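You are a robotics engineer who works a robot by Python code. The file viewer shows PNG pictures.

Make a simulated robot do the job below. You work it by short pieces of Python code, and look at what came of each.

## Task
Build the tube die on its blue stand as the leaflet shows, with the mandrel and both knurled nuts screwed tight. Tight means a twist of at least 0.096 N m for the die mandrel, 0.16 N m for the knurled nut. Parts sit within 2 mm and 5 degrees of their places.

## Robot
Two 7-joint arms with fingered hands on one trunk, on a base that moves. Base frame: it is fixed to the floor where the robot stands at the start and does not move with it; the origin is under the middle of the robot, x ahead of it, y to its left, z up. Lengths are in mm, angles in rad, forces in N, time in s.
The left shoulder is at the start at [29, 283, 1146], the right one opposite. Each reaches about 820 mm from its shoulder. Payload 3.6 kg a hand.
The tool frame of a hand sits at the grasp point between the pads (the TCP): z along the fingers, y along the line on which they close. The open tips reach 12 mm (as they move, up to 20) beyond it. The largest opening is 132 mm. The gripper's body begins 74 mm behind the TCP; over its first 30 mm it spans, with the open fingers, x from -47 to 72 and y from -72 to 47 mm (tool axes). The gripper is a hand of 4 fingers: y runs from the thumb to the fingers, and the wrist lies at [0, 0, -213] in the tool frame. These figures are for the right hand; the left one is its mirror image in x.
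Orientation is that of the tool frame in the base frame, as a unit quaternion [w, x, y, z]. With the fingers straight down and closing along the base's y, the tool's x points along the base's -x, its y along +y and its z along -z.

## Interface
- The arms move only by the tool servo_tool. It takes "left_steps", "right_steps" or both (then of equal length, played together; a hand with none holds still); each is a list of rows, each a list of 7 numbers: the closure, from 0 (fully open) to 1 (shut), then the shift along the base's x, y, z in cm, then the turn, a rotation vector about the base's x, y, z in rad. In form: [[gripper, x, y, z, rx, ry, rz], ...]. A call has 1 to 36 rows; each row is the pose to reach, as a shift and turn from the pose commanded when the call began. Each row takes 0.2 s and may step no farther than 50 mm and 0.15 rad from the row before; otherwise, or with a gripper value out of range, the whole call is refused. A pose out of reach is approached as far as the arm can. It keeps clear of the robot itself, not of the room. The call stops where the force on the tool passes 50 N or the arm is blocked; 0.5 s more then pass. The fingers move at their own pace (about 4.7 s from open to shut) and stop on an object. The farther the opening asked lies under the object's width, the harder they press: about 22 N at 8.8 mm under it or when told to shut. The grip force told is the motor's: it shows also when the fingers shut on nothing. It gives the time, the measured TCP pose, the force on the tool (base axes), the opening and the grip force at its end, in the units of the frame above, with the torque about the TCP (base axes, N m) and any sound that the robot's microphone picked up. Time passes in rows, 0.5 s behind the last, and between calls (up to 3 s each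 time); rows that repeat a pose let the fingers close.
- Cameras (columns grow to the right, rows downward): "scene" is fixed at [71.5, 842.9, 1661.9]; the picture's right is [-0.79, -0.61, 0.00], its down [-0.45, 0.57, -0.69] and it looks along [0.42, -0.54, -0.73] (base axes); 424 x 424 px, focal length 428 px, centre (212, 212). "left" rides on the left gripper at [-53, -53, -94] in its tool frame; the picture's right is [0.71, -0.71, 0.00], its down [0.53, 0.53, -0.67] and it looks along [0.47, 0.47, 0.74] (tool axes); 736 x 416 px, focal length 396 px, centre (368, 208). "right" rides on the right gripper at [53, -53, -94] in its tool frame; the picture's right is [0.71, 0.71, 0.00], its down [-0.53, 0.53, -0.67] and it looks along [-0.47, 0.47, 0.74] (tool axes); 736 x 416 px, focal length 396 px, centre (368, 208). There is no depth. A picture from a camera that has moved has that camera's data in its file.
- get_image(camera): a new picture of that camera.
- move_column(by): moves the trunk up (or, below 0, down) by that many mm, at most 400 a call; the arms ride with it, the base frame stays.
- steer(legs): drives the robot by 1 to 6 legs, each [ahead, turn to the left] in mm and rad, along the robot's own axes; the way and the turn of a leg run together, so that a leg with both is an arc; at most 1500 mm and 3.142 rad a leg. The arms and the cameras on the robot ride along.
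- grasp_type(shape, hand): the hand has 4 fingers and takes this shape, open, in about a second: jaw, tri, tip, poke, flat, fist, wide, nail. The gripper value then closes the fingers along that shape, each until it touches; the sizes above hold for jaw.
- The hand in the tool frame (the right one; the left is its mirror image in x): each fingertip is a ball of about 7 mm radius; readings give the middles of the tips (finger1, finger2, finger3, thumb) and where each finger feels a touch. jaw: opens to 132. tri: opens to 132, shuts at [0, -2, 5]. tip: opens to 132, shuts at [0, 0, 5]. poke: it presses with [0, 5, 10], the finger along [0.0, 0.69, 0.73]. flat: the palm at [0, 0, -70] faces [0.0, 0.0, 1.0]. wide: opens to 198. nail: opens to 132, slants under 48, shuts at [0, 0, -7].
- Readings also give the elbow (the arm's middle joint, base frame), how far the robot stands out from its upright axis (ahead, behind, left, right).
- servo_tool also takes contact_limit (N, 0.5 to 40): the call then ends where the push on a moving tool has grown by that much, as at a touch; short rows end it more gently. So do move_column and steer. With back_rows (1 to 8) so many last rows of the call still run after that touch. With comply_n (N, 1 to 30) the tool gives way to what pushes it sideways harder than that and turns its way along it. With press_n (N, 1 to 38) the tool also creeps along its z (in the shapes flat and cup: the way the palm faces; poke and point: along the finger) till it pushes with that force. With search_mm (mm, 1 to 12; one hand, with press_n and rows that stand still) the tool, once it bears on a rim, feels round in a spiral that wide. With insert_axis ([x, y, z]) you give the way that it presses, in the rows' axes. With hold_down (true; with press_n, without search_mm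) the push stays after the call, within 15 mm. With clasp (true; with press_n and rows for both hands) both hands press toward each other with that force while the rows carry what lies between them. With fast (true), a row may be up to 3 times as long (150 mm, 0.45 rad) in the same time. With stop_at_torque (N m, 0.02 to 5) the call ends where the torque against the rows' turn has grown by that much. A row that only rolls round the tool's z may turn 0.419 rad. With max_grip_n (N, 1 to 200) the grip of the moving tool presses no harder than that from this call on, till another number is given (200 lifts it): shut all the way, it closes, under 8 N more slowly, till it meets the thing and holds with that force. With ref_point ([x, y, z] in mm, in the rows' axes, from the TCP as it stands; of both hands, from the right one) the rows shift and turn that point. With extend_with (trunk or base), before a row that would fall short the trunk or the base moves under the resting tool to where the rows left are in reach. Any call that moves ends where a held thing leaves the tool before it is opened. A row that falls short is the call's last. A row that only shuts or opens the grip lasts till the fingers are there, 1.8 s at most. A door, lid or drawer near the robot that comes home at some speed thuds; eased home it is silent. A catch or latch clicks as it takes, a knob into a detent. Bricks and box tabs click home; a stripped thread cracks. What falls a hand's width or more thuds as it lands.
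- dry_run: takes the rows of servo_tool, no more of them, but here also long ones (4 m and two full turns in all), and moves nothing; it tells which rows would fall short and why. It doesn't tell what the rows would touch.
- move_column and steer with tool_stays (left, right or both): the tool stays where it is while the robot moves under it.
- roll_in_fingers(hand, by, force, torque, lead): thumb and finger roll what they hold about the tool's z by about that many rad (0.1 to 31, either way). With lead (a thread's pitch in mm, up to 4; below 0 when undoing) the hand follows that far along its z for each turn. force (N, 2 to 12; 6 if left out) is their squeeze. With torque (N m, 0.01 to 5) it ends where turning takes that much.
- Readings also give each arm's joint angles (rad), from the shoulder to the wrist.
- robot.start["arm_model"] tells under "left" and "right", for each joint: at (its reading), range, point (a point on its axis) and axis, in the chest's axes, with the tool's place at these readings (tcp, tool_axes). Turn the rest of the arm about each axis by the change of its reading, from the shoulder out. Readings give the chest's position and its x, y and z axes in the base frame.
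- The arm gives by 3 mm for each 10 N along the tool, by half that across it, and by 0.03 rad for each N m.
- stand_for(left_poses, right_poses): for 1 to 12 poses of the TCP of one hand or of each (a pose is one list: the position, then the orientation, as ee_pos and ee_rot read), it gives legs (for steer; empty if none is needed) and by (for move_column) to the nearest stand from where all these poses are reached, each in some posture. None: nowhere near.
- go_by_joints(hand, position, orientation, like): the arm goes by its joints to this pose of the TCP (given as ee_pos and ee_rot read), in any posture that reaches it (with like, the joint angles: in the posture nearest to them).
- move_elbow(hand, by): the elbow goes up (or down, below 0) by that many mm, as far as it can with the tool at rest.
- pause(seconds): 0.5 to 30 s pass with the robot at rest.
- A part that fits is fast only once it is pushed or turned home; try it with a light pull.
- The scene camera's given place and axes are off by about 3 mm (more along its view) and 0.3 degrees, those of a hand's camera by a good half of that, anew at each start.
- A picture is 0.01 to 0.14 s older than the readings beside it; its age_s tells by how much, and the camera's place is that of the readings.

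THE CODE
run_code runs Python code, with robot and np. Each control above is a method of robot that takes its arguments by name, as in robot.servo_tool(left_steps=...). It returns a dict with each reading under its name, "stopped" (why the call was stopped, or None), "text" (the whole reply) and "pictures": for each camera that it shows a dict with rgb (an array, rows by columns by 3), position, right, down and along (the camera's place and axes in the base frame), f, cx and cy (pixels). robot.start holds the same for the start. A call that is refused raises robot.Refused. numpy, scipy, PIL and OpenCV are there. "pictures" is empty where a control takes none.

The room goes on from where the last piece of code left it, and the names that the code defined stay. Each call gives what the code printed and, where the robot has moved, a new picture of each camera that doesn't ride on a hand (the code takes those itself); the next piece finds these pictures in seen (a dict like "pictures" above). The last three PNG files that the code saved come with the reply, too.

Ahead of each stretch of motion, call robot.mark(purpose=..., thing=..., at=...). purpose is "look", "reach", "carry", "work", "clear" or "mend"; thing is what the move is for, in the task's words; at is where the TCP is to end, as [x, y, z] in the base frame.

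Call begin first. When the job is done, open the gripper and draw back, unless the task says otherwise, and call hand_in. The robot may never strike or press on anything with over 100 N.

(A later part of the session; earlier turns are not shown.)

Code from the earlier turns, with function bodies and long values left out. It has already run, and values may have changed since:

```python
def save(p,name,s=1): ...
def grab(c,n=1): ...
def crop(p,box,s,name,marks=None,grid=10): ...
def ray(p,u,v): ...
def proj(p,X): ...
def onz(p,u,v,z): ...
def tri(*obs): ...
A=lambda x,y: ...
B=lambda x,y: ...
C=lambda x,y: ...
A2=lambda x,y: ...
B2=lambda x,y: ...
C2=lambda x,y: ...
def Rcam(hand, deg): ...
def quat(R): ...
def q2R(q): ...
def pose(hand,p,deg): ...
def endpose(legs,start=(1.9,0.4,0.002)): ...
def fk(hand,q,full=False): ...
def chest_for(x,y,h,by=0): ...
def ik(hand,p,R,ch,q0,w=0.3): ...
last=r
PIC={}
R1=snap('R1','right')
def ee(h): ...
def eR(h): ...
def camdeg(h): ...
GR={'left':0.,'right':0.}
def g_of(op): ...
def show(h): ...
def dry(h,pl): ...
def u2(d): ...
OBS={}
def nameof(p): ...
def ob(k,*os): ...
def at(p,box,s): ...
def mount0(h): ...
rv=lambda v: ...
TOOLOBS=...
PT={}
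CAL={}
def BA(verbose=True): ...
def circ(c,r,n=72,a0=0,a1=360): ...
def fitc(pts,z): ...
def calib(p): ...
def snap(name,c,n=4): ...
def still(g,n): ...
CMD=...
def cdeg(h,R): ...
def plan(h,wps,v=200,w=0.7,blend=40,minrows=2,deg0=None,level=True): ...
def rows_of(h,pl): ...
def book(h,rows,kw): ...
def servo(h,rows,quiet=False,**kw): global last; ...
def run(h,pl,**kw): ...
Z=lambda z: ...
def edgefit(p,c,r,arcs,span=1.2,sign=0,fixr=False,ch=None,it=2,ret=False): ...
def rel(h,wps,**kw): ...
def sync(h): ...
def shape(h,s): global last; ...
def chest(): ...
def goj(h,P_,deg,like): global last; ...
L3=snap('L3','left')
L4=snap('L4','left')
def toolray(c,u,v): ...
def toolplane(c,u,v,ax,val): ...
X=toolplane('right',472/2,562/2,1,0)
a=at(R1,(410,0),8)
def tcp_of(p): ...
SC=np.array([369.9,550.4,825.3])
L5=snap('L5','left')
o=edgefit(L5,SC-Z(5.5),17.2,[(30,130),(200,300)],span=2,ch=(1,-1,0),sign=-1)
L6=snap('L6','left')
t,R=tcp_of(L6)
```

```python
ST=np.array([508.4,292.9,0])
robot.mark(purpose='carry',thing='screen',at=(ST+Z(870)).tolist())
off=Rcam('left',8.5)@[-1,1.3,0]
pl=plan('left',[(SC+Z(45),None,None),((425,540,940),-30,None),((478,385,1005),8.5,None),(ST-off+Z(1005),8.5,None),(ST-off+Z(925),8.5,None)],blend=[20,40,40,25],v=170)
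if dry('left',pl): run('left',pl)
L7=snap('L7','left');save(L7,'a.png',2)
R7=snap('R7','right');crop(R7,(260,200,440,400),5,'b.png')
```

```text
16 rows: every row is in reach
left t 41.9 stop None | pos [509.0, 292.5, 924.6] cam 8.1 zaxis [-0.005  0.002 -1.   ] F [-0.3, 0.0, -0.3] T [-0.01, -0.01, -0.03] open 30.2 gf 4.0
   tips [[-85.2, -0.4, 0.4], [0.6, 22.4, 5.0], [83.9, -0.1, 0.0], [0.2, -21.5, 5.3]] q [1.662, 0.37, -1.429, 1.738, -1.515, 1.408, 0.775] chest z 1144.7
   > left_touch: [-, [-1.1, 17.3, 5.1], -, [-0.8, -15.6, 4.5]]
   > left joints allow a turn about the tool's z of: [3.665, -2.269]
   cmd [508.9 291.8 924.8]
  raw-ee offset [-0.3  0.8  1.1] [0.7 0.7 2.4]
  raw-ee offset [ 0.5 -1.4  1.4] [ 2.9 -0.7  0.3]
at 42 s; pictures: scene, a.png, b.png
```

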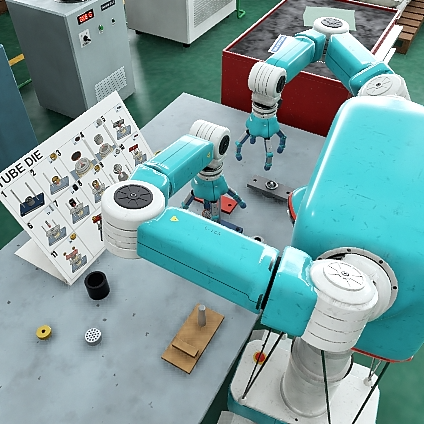

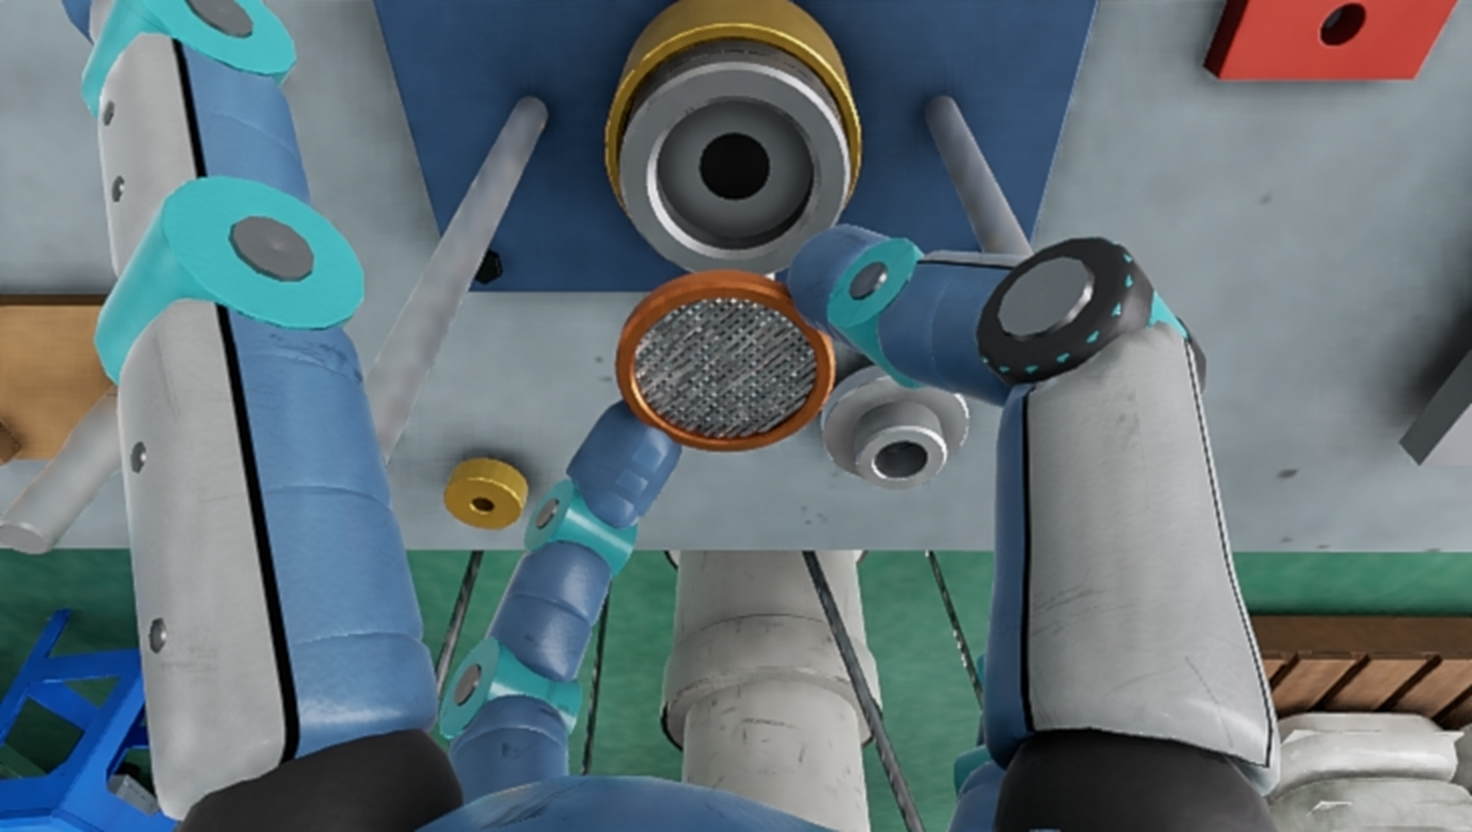

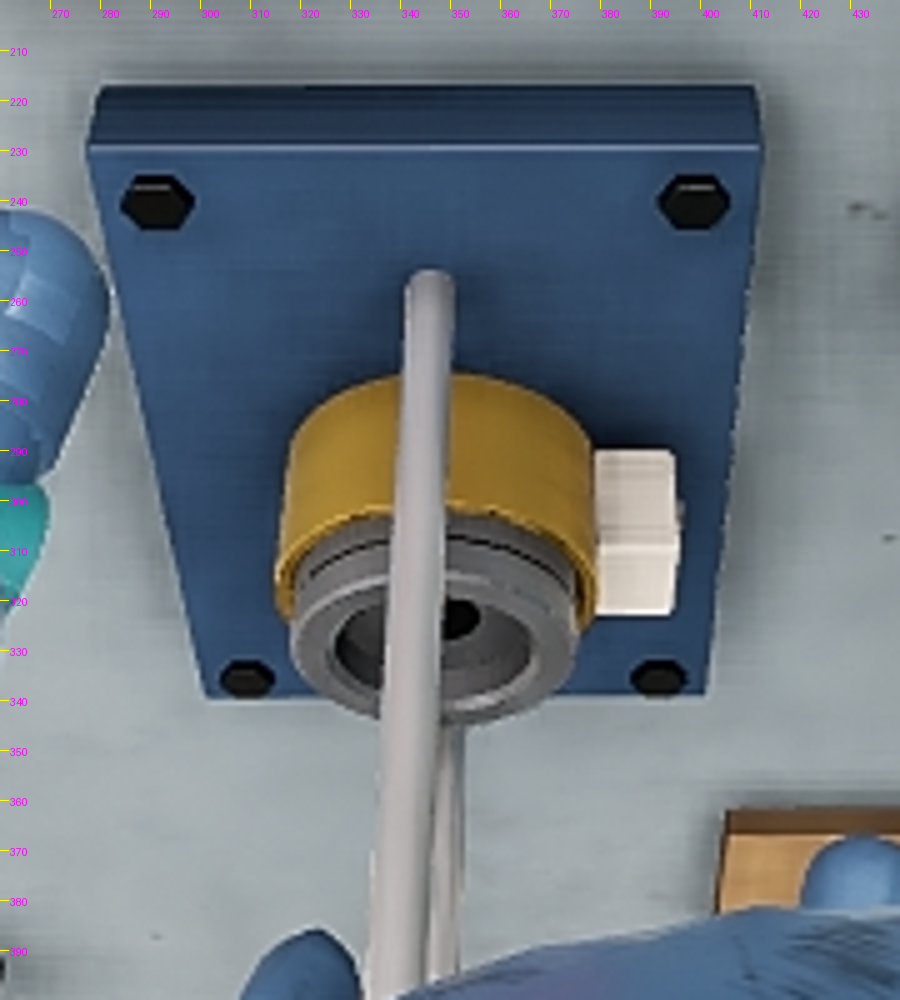

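```python
a=at(L7,(0,0),2)
o=edgefit(L7,ST+Z(848.5),8.1,[(0,360)],span=2.5,it=1,sign=1);o=edgefit(L7,o[0],o[1],[(0,360)],span=.7,sign=1);print(o);ob('adap_floor',(L7,*proj(L7,o[0])[0]))
ob('red_h1',a(1343,23.5));ob('red_c2',a(1220,79));ob('red_c1',a(1415,80));ob('nut1',a(483,505));ob('bush',a(901,459.5));ob('sp_c2',a(1421,464),C(625,256));ob('mandrel',a(22,537));ob('spot3',a(606,379));ob('spot15',a(1287,474),C(808,148))
BA()
for k in ['adap','adap_floor','mandrel','bush','nut1','rodL','rodR','breaker','body']: print(k,PT[k].round(1))
t,R=tcp_of(L7);print(t,R[:,2])
o=edgefit(L7,t+R@[-1,1,3],14.1,[(0,360)],span=1.5,ch=(1,-1,0),sign=1);print('mesh',o,R.T@(o[0]-t))
```

```text
(array([508.57, 291.38, 848.5 ]), 7.88, 0.03, 120)
R1 rms 0.30 [('body', [-0.1, 1.3])]
R2 rms 0.11 []
R0 rms 0.25 []
S0 rms 0.36 [('spot3', [1.8, -1.9])]
S1 rms 0.18 []
R3 rms 0.19 []
R4 rms 0.15 []
R5 rms 0.16 []
R6 rms 0.22 []
L3 rms 0.34 []
L4 rms 0.43 []
L7 rms 0.15 []
 tool right [-0.6 -0.9]
 tool right [ 0.2 -0.8]
 tool right [1.  1.7]
 tool right [0.3 1.8]
 tool left [-0.5  0.3]
 tool left [-0.5  0.8]
 tool left [ 0.6 -1.2]
 tool left [ 0.1 -1. ]
 tool left [ 0.1 -0.7]
 tool left [ 1.2 -1. ]
scene [ 0.7  1.   3.3 -6.9 -1.2  2.5] right [-0.1  0.2  1.  -1.  -2.9  0.2 -0.7  1.3 -1.7  0.9 -1.8  0.2] left [-2.2 -2.2  0.3 -0.3  0.3 -0.1  2.4 -2.2 -0.9 -1.2 -0.4 -0.4]
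adap [508.4 292.7 857.1]
adap_floor [508.8 292.8 848.9]
mandrel [380.6 481.2 873.1]
bush [408.1 223.  832.2]
nut1 [345.8 367.5 816.1]
rodL [501.9 344.3 964.5]
rodR [516.1 241.2 964.8]
breaker [543.8 651.3 816.2]
body [626.6 562.4 848.1]
[508.377 292.228 924.526] [-0.005  0.003 -1.   ]
mesh (array([508.35, 293.86, 921.53]), 14.02, 0.08, 120) [-1.29   0.987  3.   ]
at 42 s; pictures: none, as the robot has not moved
```

```python
OBS['spot3'].pop('S0')
run('left',rel('left',[((.3,-1.0,-53),0,None)],v=60))
L8=snap('L8','left');t,R=tcp_of(L8)
o=edgefit(L8,t+R@[-1,1,3],14.1,[(0,360)],span=1.5,ch=(1,-1,0),sign=1);print('mesh',o,R.T@(o[0]-t))
for z in (855,856,857): print(edgefit(L8,ST+Z(z),25,[(85,115),(160,275)],span=2))
crop(L8,(240,50,500,270),5,'a.png',grid=20)
R8=snap('R8','right');crop(R8,(290,270,410,390),8,'b.png')
```

```text
left t 43.7 stop None | pos [508.7, 290.4, 871.7] cam 8.1 zaxis [-0.005  0.002 -1.   ] F [-0.8, 0.3, -0.7] T [0.0, -0.01, 0.0] open 30.2 gf 3.7
   tips [[-85.2, -0.4, 0.4], [0.6, 22.4, 5.0], [83.9, -0.1, 0.0], [0.2, -21.5, 5.3]] q [1.583, 0.323, -1.508, 1.702, -1.611, 1.34, 0.777] chest z 1144.7
   > left_touch: [-, [-0.4, 17.4, 5.5], -, [-1.0, -16.2, 4.6]]
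   > left joints allow a turn about the tool's z of: [3.665, -2.443]
   cmd [509.2 290.8 871.8]
  raw-ee offset [0.4 2.3 0.2] [-1.6  0.5 -0.4]
mesh (array([508.5 , 291.75, 868.5 ]), 14.01, 0.08, 120) [-1.23   0.985  2.997]
(array([506.84, 292.77, 855.  ]), 24.62, 0.65, 45)
(array([507.59, 292.84, 856.  ]), 24.41, 0.59, 45)
(array([507.65, 292.87, 857.  ]), 24.01, 0.55, 46)
  raw-ee offset [ 0.5 -1.4  1.4] [ 2.9 -0.7  0.4]
at 44 s; pictures: scene, a.png, b.png
```

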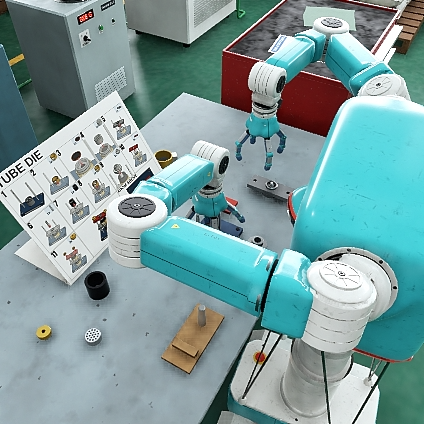

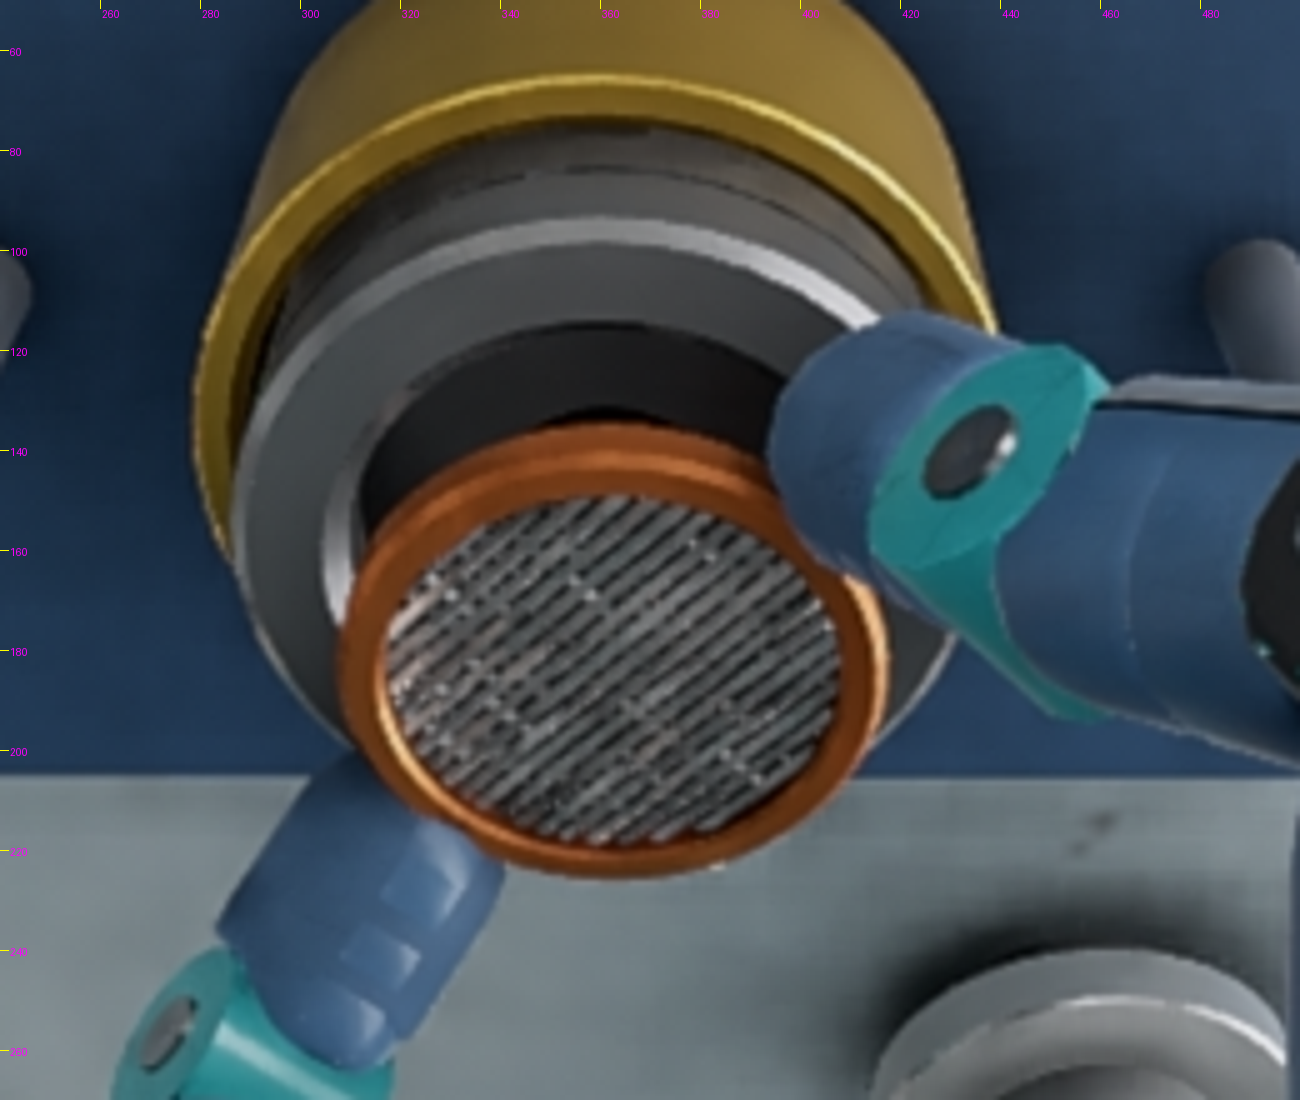

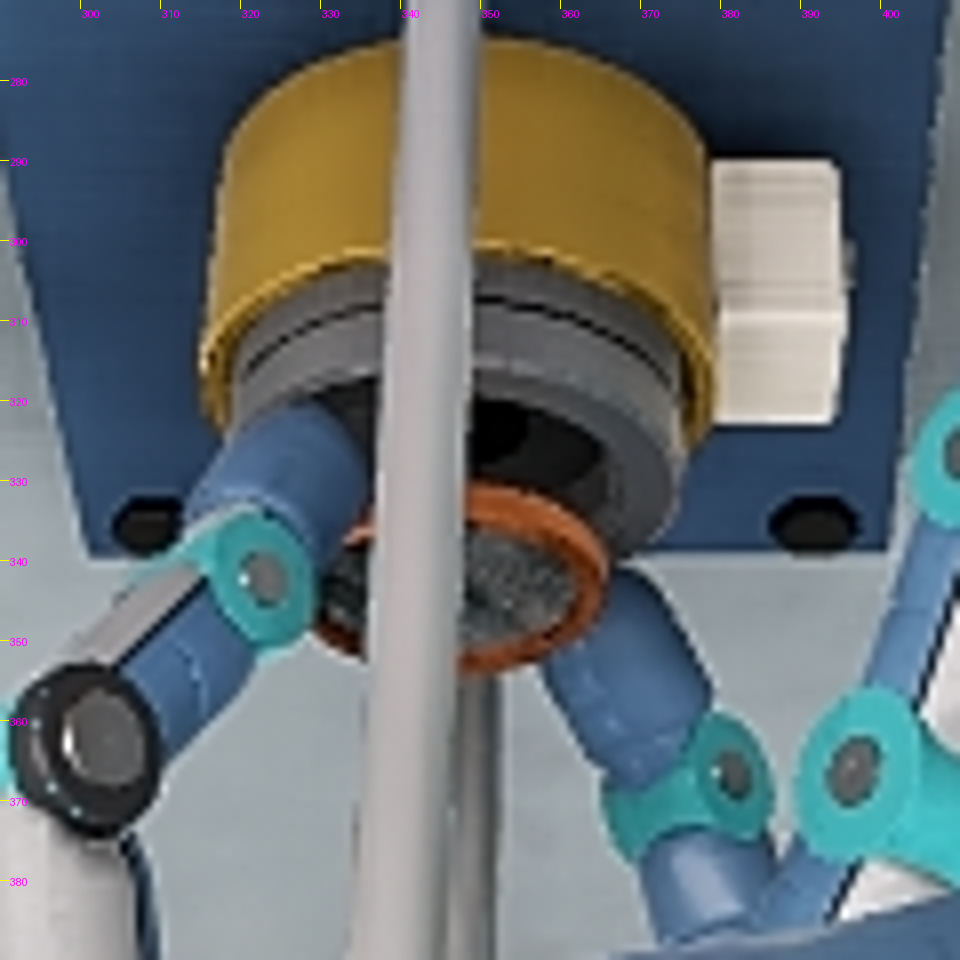

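```python
g=GR['left']
servo('left',[[g,.01,.08,-.12,0,0,0],[g,.01,.085,-.26,0,0,0]],contact_limit=2)
robot.mark(purpose='clear',thing='screen',at=(ST+Z(1000)).tolist())
servo('left',still(g_of(42),1),quiet=True)
L9=snap('L9','left');crop(L9,(240,50,500,270),5,'a.png',grid=20)
R9=snap('R9','right');crop(R9,(290,270,410,390),8,'b.png')
```

```text
left t 44.6 stop None | pos [509.7, 292.3, 868.5] cam 8.1 zaxis [-0.005  0.002 -1.   ] F [-0.1, 0.2, 0.0] T [-0.01, 0.0, 0.01] open 30.2 gf 4.0
   tips [[-85.5, -0.1, -1.1], [0.6, 22.4, 5.0], [83.9, -0.1, 0.0], [0.2, -21.5, 5.3]] q [1.578, 0.325, -1.511, 1.702, -1.614, 1.337, 0.777] chest z 1144.7
   > left_touch: [-, [-1.5, 18.1, 4.9], -, [-0.4, -15.7, 5.7]]
   > left joints allow a turn about the tool's z of: [3.665, -2.269]
   cmd [509.3 291.6 869.2]
  raw-ee offset [-0.3  1.6  1.3] [0.4 1.6 2.8]
  raw-ee offset [ 0.5 -1.4  1.4] [ 2.9 -0.7  0.3]
at 46 s; pictures: scene, a.png, b.png
```

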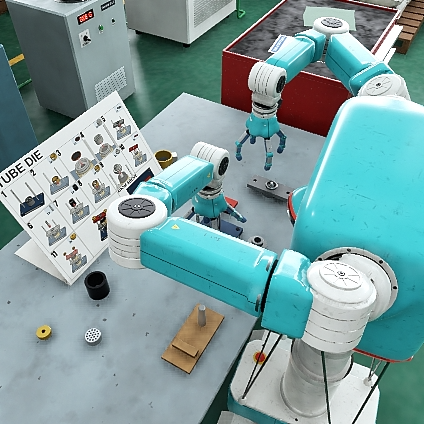

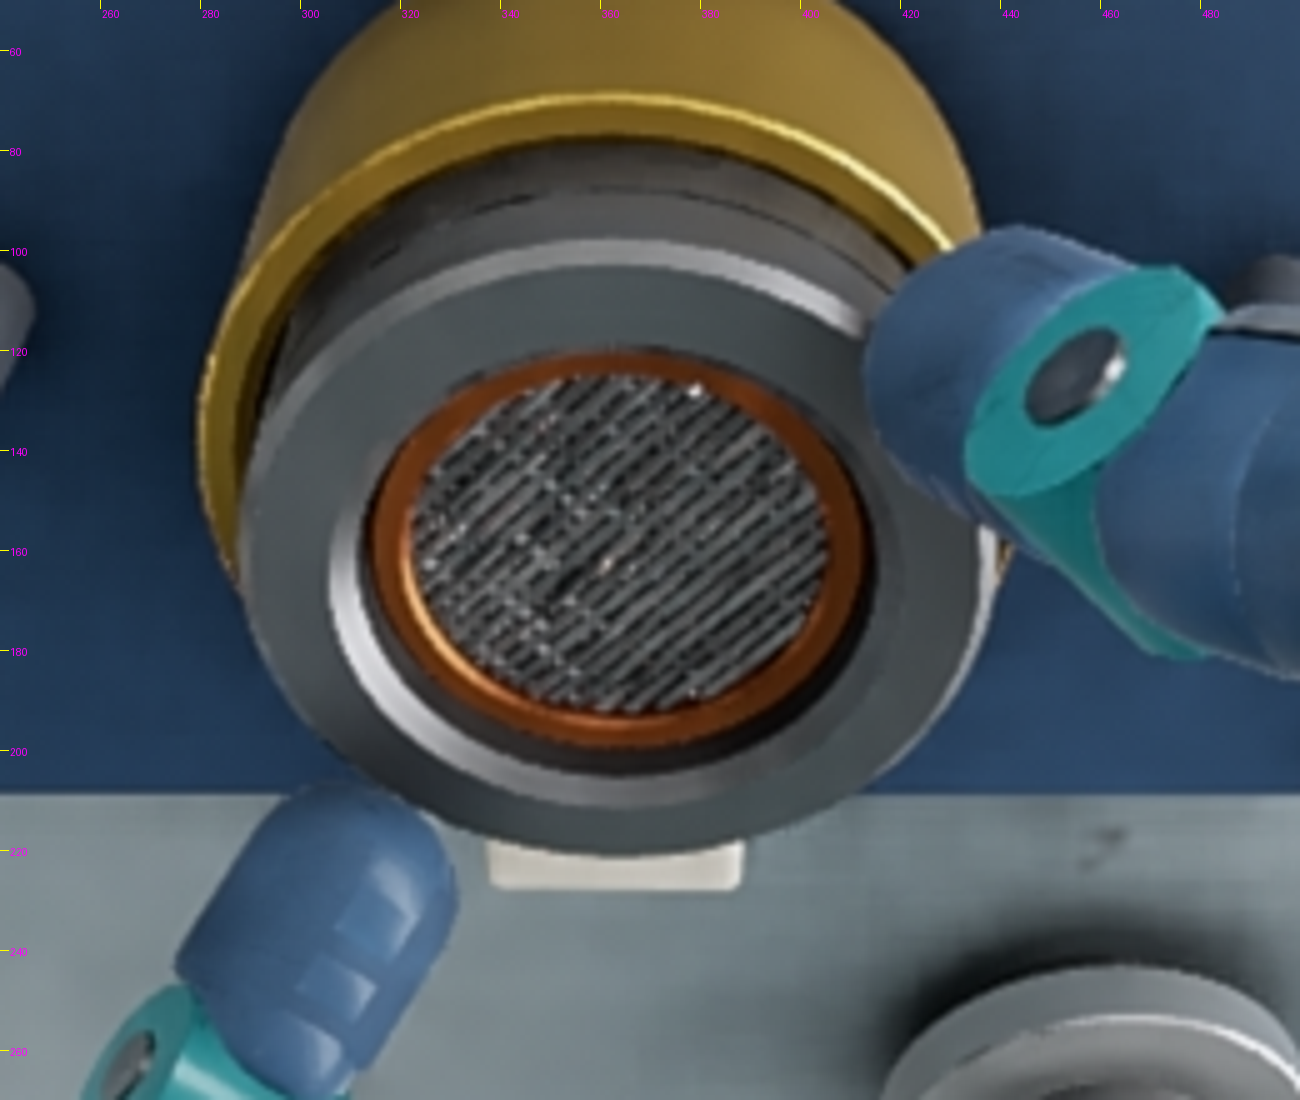

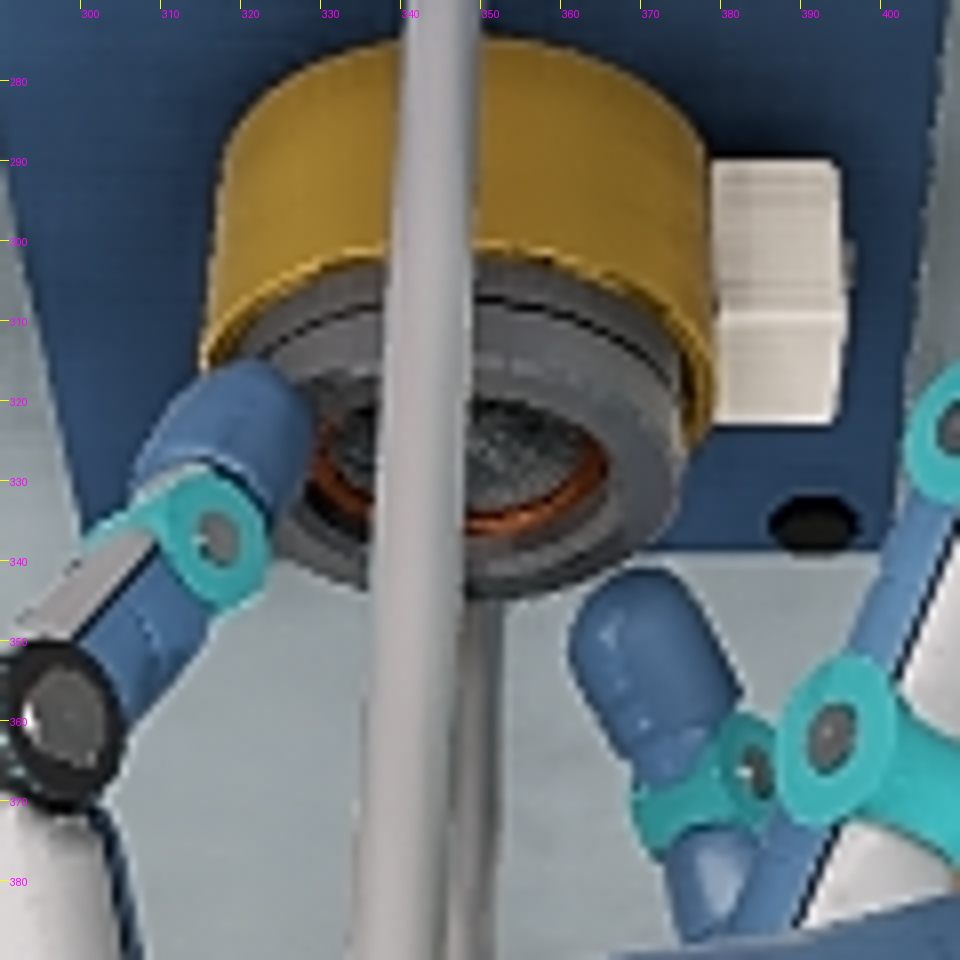

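```python
p=CMD['left'][0].copy();BK=np.array([543.8,651.3,816.])
run('left',plan('left',[(p+Z(135),None,g_of(60)),((512,440,1005),8.5,g_of(80))],blend=22),quiet=True)
robot.mark(purpose='reach',thing='breaker plate',at=BK.tolist())
shape('left','jaw')
pl=plan('left',[(BK+[0,-30,110],8.5,g_of(70)),(BK+Z(35),8.5,g_of(56))])
if dry('left',pl): run('left',pl,max_grip_n=12)
L10=snap('L10','left');save(L10,'a.png',2)
```

```text
left t 49.2 stop None | pos [512.6, 440.1, 1004.2] cam 8.6 zaxis [-0.003  0.001 -1.   ] F [-0.2, 0.8, 0.7] T [-0.04, 0.01, 0.04] open 128.7 gf 0.1
   tips [[-71.5, -0.2, 6.1], [-0.1, 72.7, 5.1], [72.3, -0.2, 5.5], [0.1, -70.9, 5.2]] q [1.651, 0.838, -1.316, 1.936, -1.382, 1.522, 0.532] chest z 1146.7
9 rows: every row is in reach
left t 51.7 stop None | pos [544.3, 651.9, 850.0] cam 8.6 zaxis [-0.003  0.001 -1.   ] F [-0.3, 0.3, -0.4] T [-0.02, -0.03, 0.01] open 54.6 gf 0.0
   tips [[-34.0, 0.0, 5.5], [0.4, 34.1, 5.4], [34.6, 0.2, 4.9], [0.1, -34.1, 4.8]] q [1.276, 1.096, -1.438, 1.651, -1.599, 1.271, -0.084] chest z 1146.7
   > left joints allow a turn about the tool's z of: [2.793, -2.967]
   cmd [544.  651.5 850.6]
  raw-ee offset [ 0.1  1.9 -0.7] [1.1 3.6 0.6]
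at 52 s; pictures: scene, a.png
```

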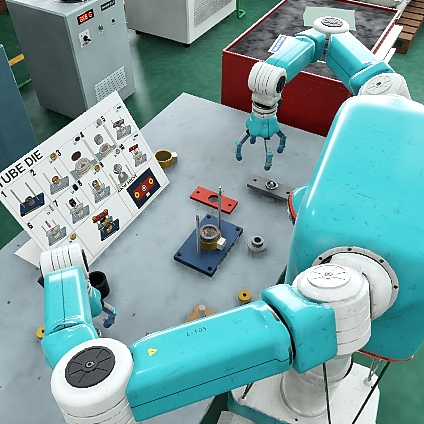

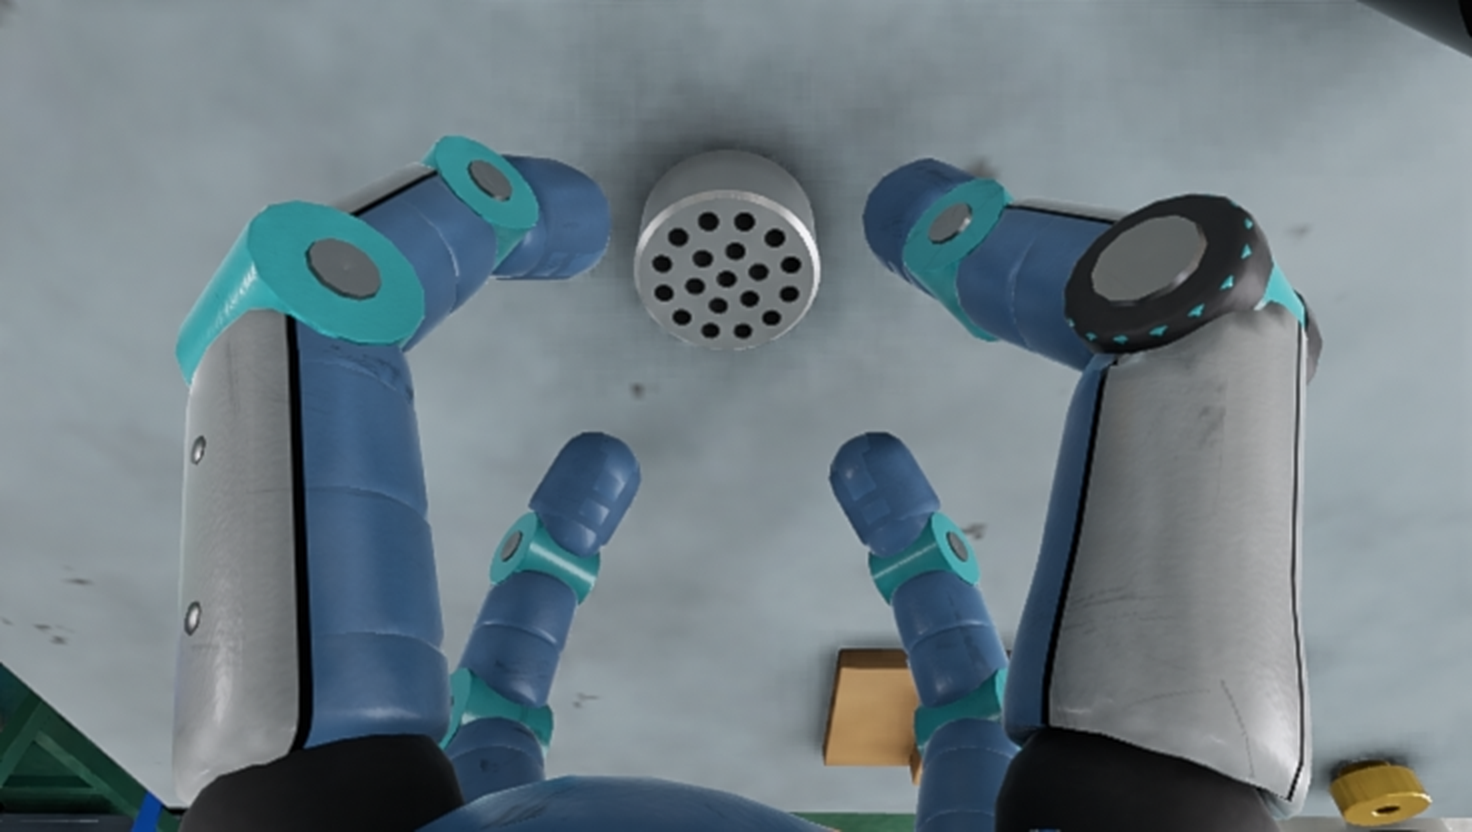

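```python
a=at(L10,(0,0),2);ob('breaker',a(726.5,278.5));ob('w3',a(837,666));ob('w4',a(823,765));ob('nut1',a(1388,809));ob('spot12',a(579,703))
BA()
for k in ['adap','breaker','w3','nut1','spot12','spot1','spot2']: print(k,PT[k].round(1))
BK=PT['breaker'].copy();print(edgefit(L10,BK-Z(1),17,[(80,280)]))
for z in (800,801,802,803): print(z,np.linalg.norm((onz(*a(728,150),z)-BK)[:2]))
print(tcp_of(L10)[0])
```

```text
R1 rms 0.33 [('body', [-0.1, 1.2])]
R2 rms 0.11 []
R0 rms 0.25 []
S0 rms 0.20 []
S1 rms 0.18 []
R3 rms 0.19 []
R4 rms 0.15 []
R5 rms 0.14 []
R6 rms 0.22 []
L3 rms 0.37 []
L4 rms 0.46 []
L7 rms 0.13 []
L10 rms 0.46 []
 tool right [-0.5 -1.4]
 tool right [-0.  -1.1]
 tool right [1.5 1.5]
 tool right [0.  1.9]
 tool left [-0.8  0.2]
 tool left [-0.7  0.8]
 tool left [ 0.4 -1.5]
 tool left [ 0.5 -0.9]
 tool left [ 0.1 -1.1]
 tool left [ 1.2 -1.2]
scene [ 0.2  2.2  4.6 -7.2 -0.6  3.1] right [-0.1  0.1  0.7 -1.  -3.1 -0.4 -0.6  1.3 -1.6  0.9 -1.7  0.6] left [-2.2 -2.2  0.4 -1.4  0.8 -0.6  2.5 -2.  -0.9 -0.1  0.2 -0.1]
adap [508.4 292.8 857.2]
breaker [543.  652.8 816.7]
w3 [398.5 595.6 806.9]
nut1 [345.8 367.2 816.8]
spot12 [347.4 679.1 800.5]
spot1 [601.  592.  801.2]
spot2 [560.4 607.6 801.2]
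(array([542.61, 652.8 , 815.71]), 17.27, 0.06, 67)
800 17.22472228031946
801 17.661580697544615
802 18.09844602063372
803 18.535317761286688
[544.368 651.261 849.132]
at 52 s; pictures: none, as the robot has not moved
```

```python
CMD['left']=tcp_of(L10);BK=np.array([542.9,652.8,817.3])
run('left',plan('left',[(BK+Z(18),8.5,g_of(50)),(BK,8.5,g_of(46))],v=80),quiet=True)
servo('left',still(g_of(24),2),max_grip_n=10)
L11=snap('L11','left');save(L11,'b.png',2)
def touches(h): return [t for t in (last.get(h+'_touch') or []) if isinstance(t,(list,tuple))]
print(last.get('left_touch'))
if len(touches('left'))==4 and 28<last['left_opening']<36:
    robot.mark(purpose='carry',thing='breaker plate',at=(ST+Z(870)).tolist())
    ST=np.array([508.6,292.8,0])
    pl=plan('left',[(BK+Z(70),None,None),((520,420,1005),None,None),(ST+Z(1005),8.5,None),(ST+Z(886),8.5,None)],blend=[30,50,25])
    if dry('left',pl): run('left',pl)
    L12=snap('L12','left');crop(L12,(240,30,500,270),5,'a.png',grid=20)
    R12=snap('R12','right');crop(R12,(290,270,410,390),8,'c.png')
```

```text
left t 54.6 stop None | pos [542.9, 652.7, 817.6] cam 8.6 zaxis [-0.003  0.001 -1.   ] F [0.0, 0.2, -0.6] T [-0.01, 0.02, -0.03] open 32.0 gf 10.1
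   tips [[-21.4, -0.3, 4.7], [-0.7, 21.1, 3.9], [21.3, 0.1, 5.4], [0.5, -20.9, 3.5]] q [1.227, 1.068, -1.456, 1.621, -1.639, 1.22, -0.087] chest z 1146.6
   > left_mean force: [0.1, 0.02, 0.04]
   > left_touch: [[-17.1, -0.2, 5.4], [-0.1, 15.2, 4.4], [17.0, -0.5, 5.1], [-0.3, -17.0, 3.6]]
   > right_mean force: [-0.22, -0.09, -0.2]
   > left joints allow a turn about the tool's z of: [2.793, -3.142]
   cmd [542.9 652.8 817.3]
  raw-ee offset [-0.8  2.4  2.3] [-1.1  2.9  1.1]
[[-17.1, -0.2, 5.4], [-0.1, 15.2, 4.4], [17.0, -0.5, 5.1], [-0.3, -17.0, 3.6]]
17 rows: every row is in reach
left t 58.4 stop None | pos [509.1, 290.9, 887.9] cam 8.2 zaxis [ 0.004 -0.003 -1.   ] F [0.2, 1.1, -1.1] T [0.03, 0.01, 0.0] open 31.3 gf 10.2
   tips [[-21.4, -0.3, 4.7], [0.3, 20.8, 5.2], [21.3, 0.1, 5.4], [0.5, -20.9, 3.5]] q [1.604, 0.344, -1.487, 1.726, -1.593, 1.351, 0.785] chest z 1146.2
   > left_touch: [[-16.8, -0.5, 5.2], [-0.1, 15.9, 5.7], [15.4, 0.4, 5.0], [0.3, -17.1, 3.6]]
   > left joints allow a turn about the tool's z of: [3.665, -2.269]
   cmd [508.8 292.  886.8]
  raw-ee offset [ 0.5  2.5 -0.3] [-2.9 -0.8 -0.4]
  raw-ee offset [ 0.5 -1.3  1.5] [ 2.9 -0.7  0.3]
at 58 s; pictures: scene, b.png, a.png, c.png
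```

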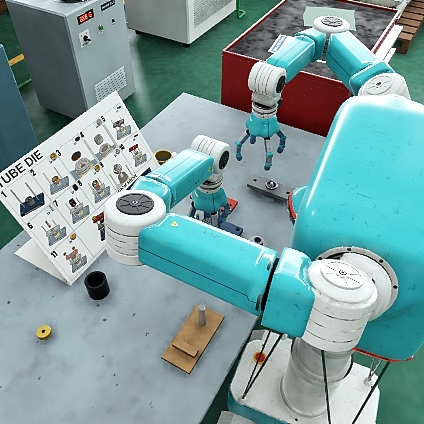

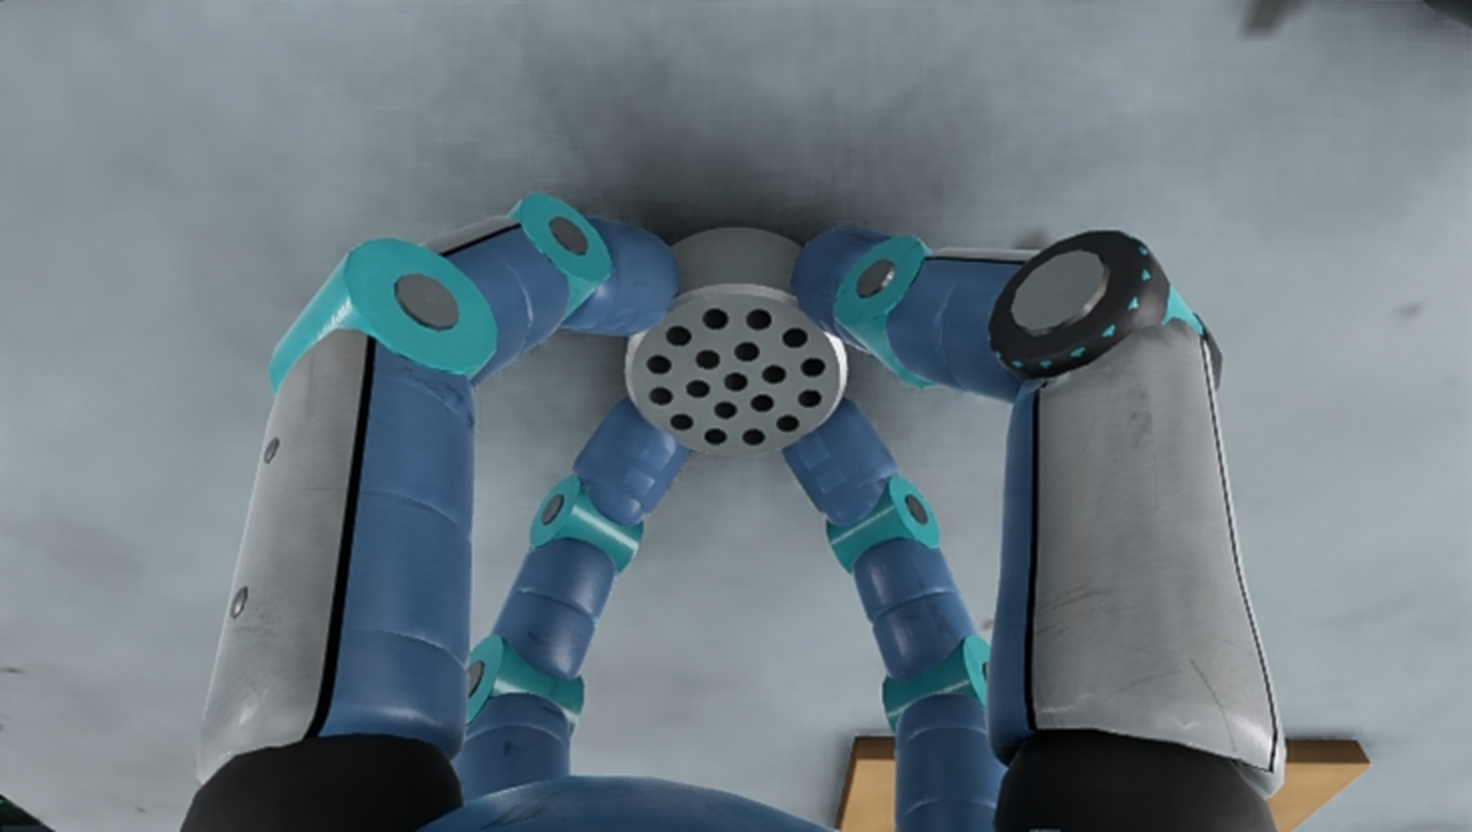

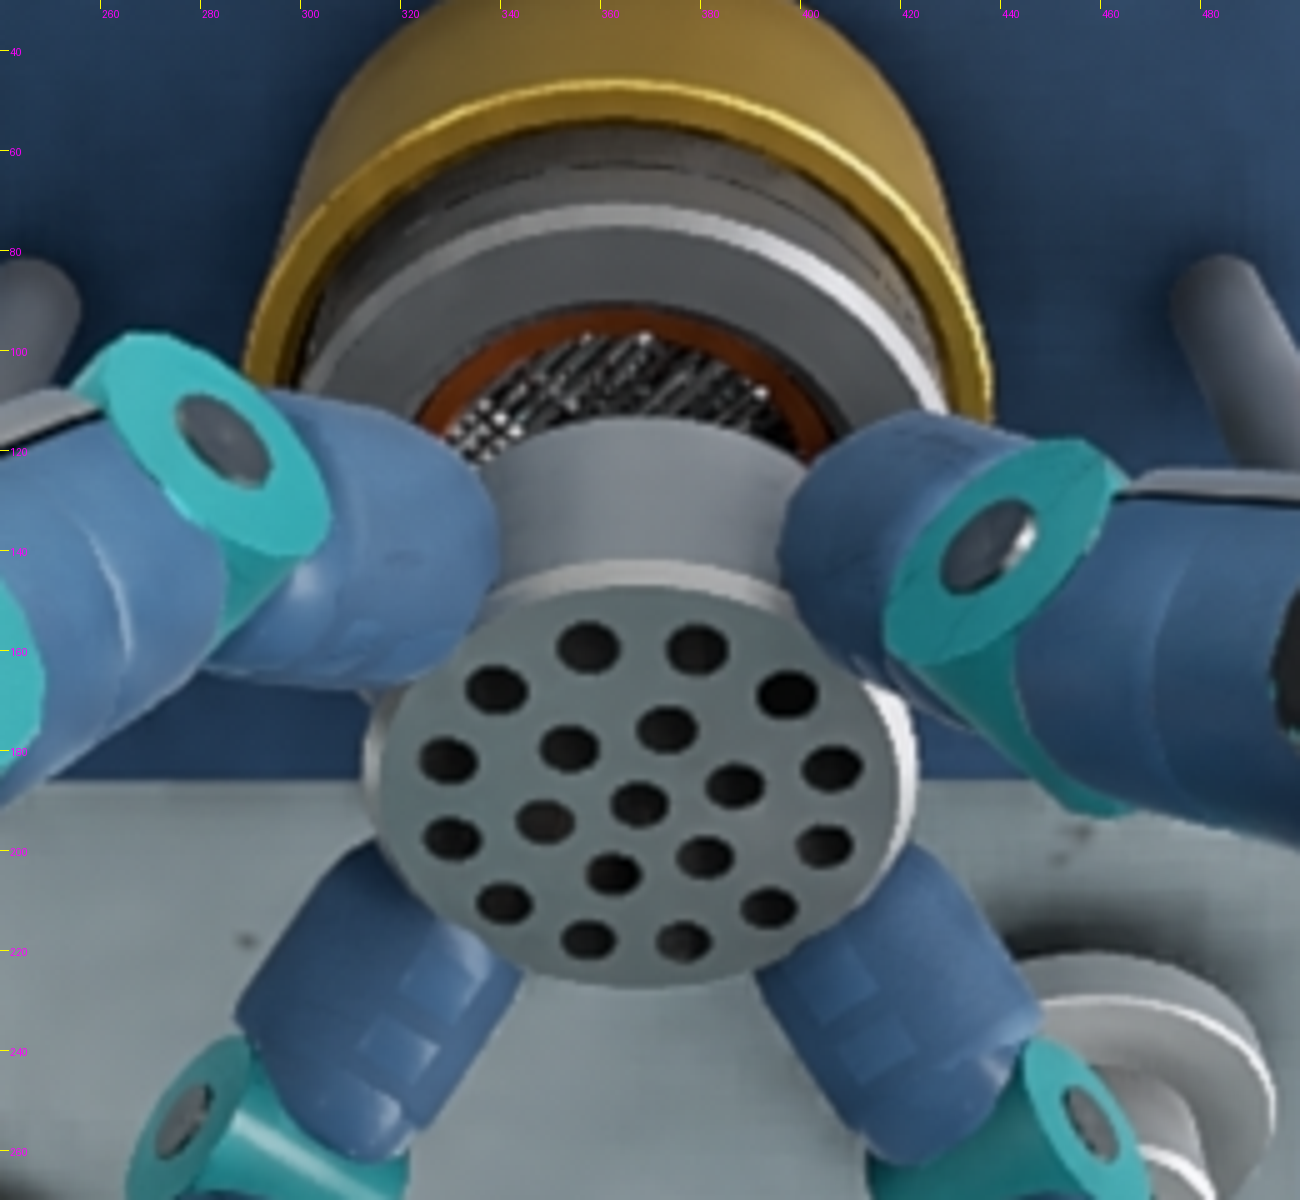

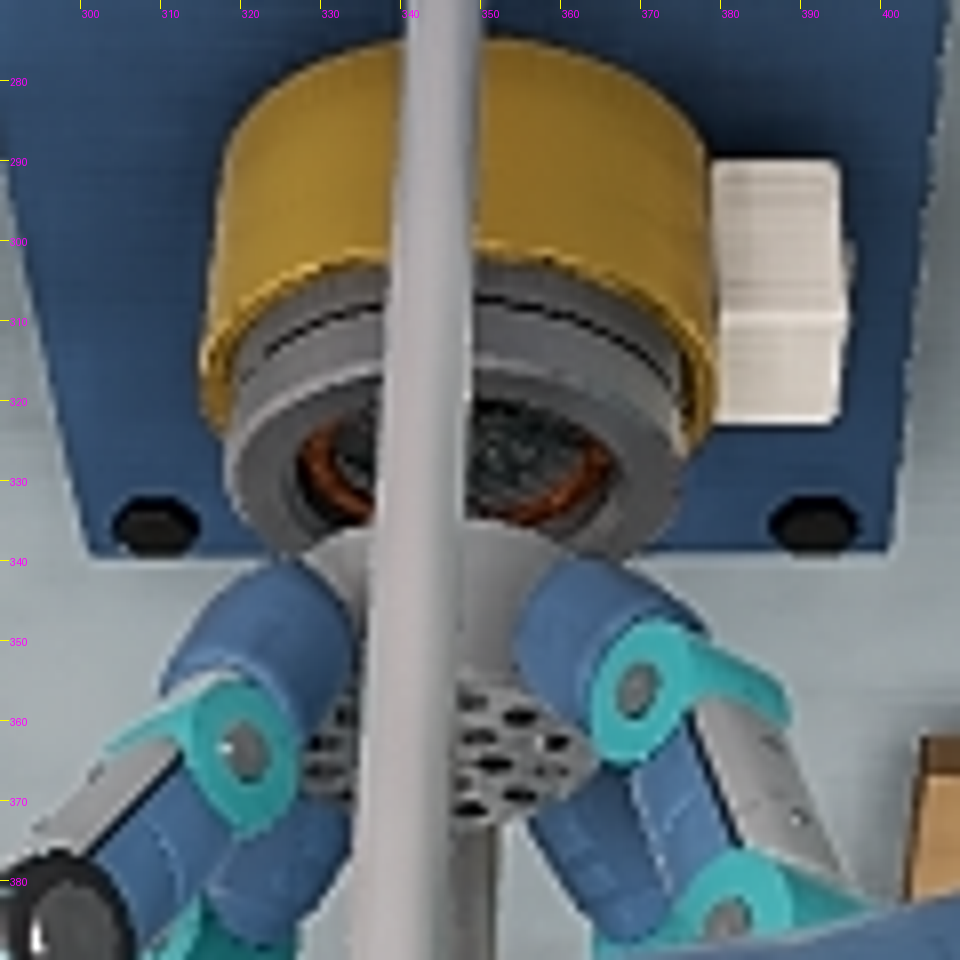

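```python
run('left',rel('left',[((-.35,1.05,-6),0,None),((-.35,1.05,-21),0,None)],v=14,blend=2),contact_limit=3)
L13=snap('L13','left');crop(L13,(240,30,500,270),5,'a.png',grid=20)
R13=snap('R13','right');crop(R13,(290,270,410,390),8,'c.png')
```

```text
left t 60.8 stop stopped in row 9 (left hand): the force on the tool changed by as much as was asked; the commanded pose now lies on the row's line, as far along as the tool got | pos [507.7, 293.9, 872.6] cam 8.2 zaxis [ 0.004 -0.003 -1.   ] F [1.6, -1.7, -1.5] T [-0.02, -0.01, 0.01] open 31.4 gf 9.7
   tips [[-21.4, -0.3, 4.7], [0.3, 20.8, 5.2], [21.3, 0.1, 5.4], [0.5, -20.9, 3.5]] q [1.578, 0.335, -1.511, 1.724, -1.625, 1.33, 0.791] chest z 1146.2
   > left_touch: [[-17.1, -0.1, 5.5], [0.6, 15.9, 5.6], [15.5, -0.3, 5.2], [-0.2, -17.2, 4.3]]
   > left joints allow a turn about the tool's z of: [3.665, -2.443]
   > stopped in row 9 (left hand): the force on the tool changed by as much as was asked; the commanded pose now lies on the row's line, as far along as the tool got
   cmd [506.9 292.8 871.6]
  raw-ee offset [-1.   0.1 -1.3] [ 0.3  0.6 -0.7]
  raw-ee offset [ 0.6 -1.3  1.4] [ 2.9 -0.5  0.3]
at 61 s; pictures: scene, a.png, c.png
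```

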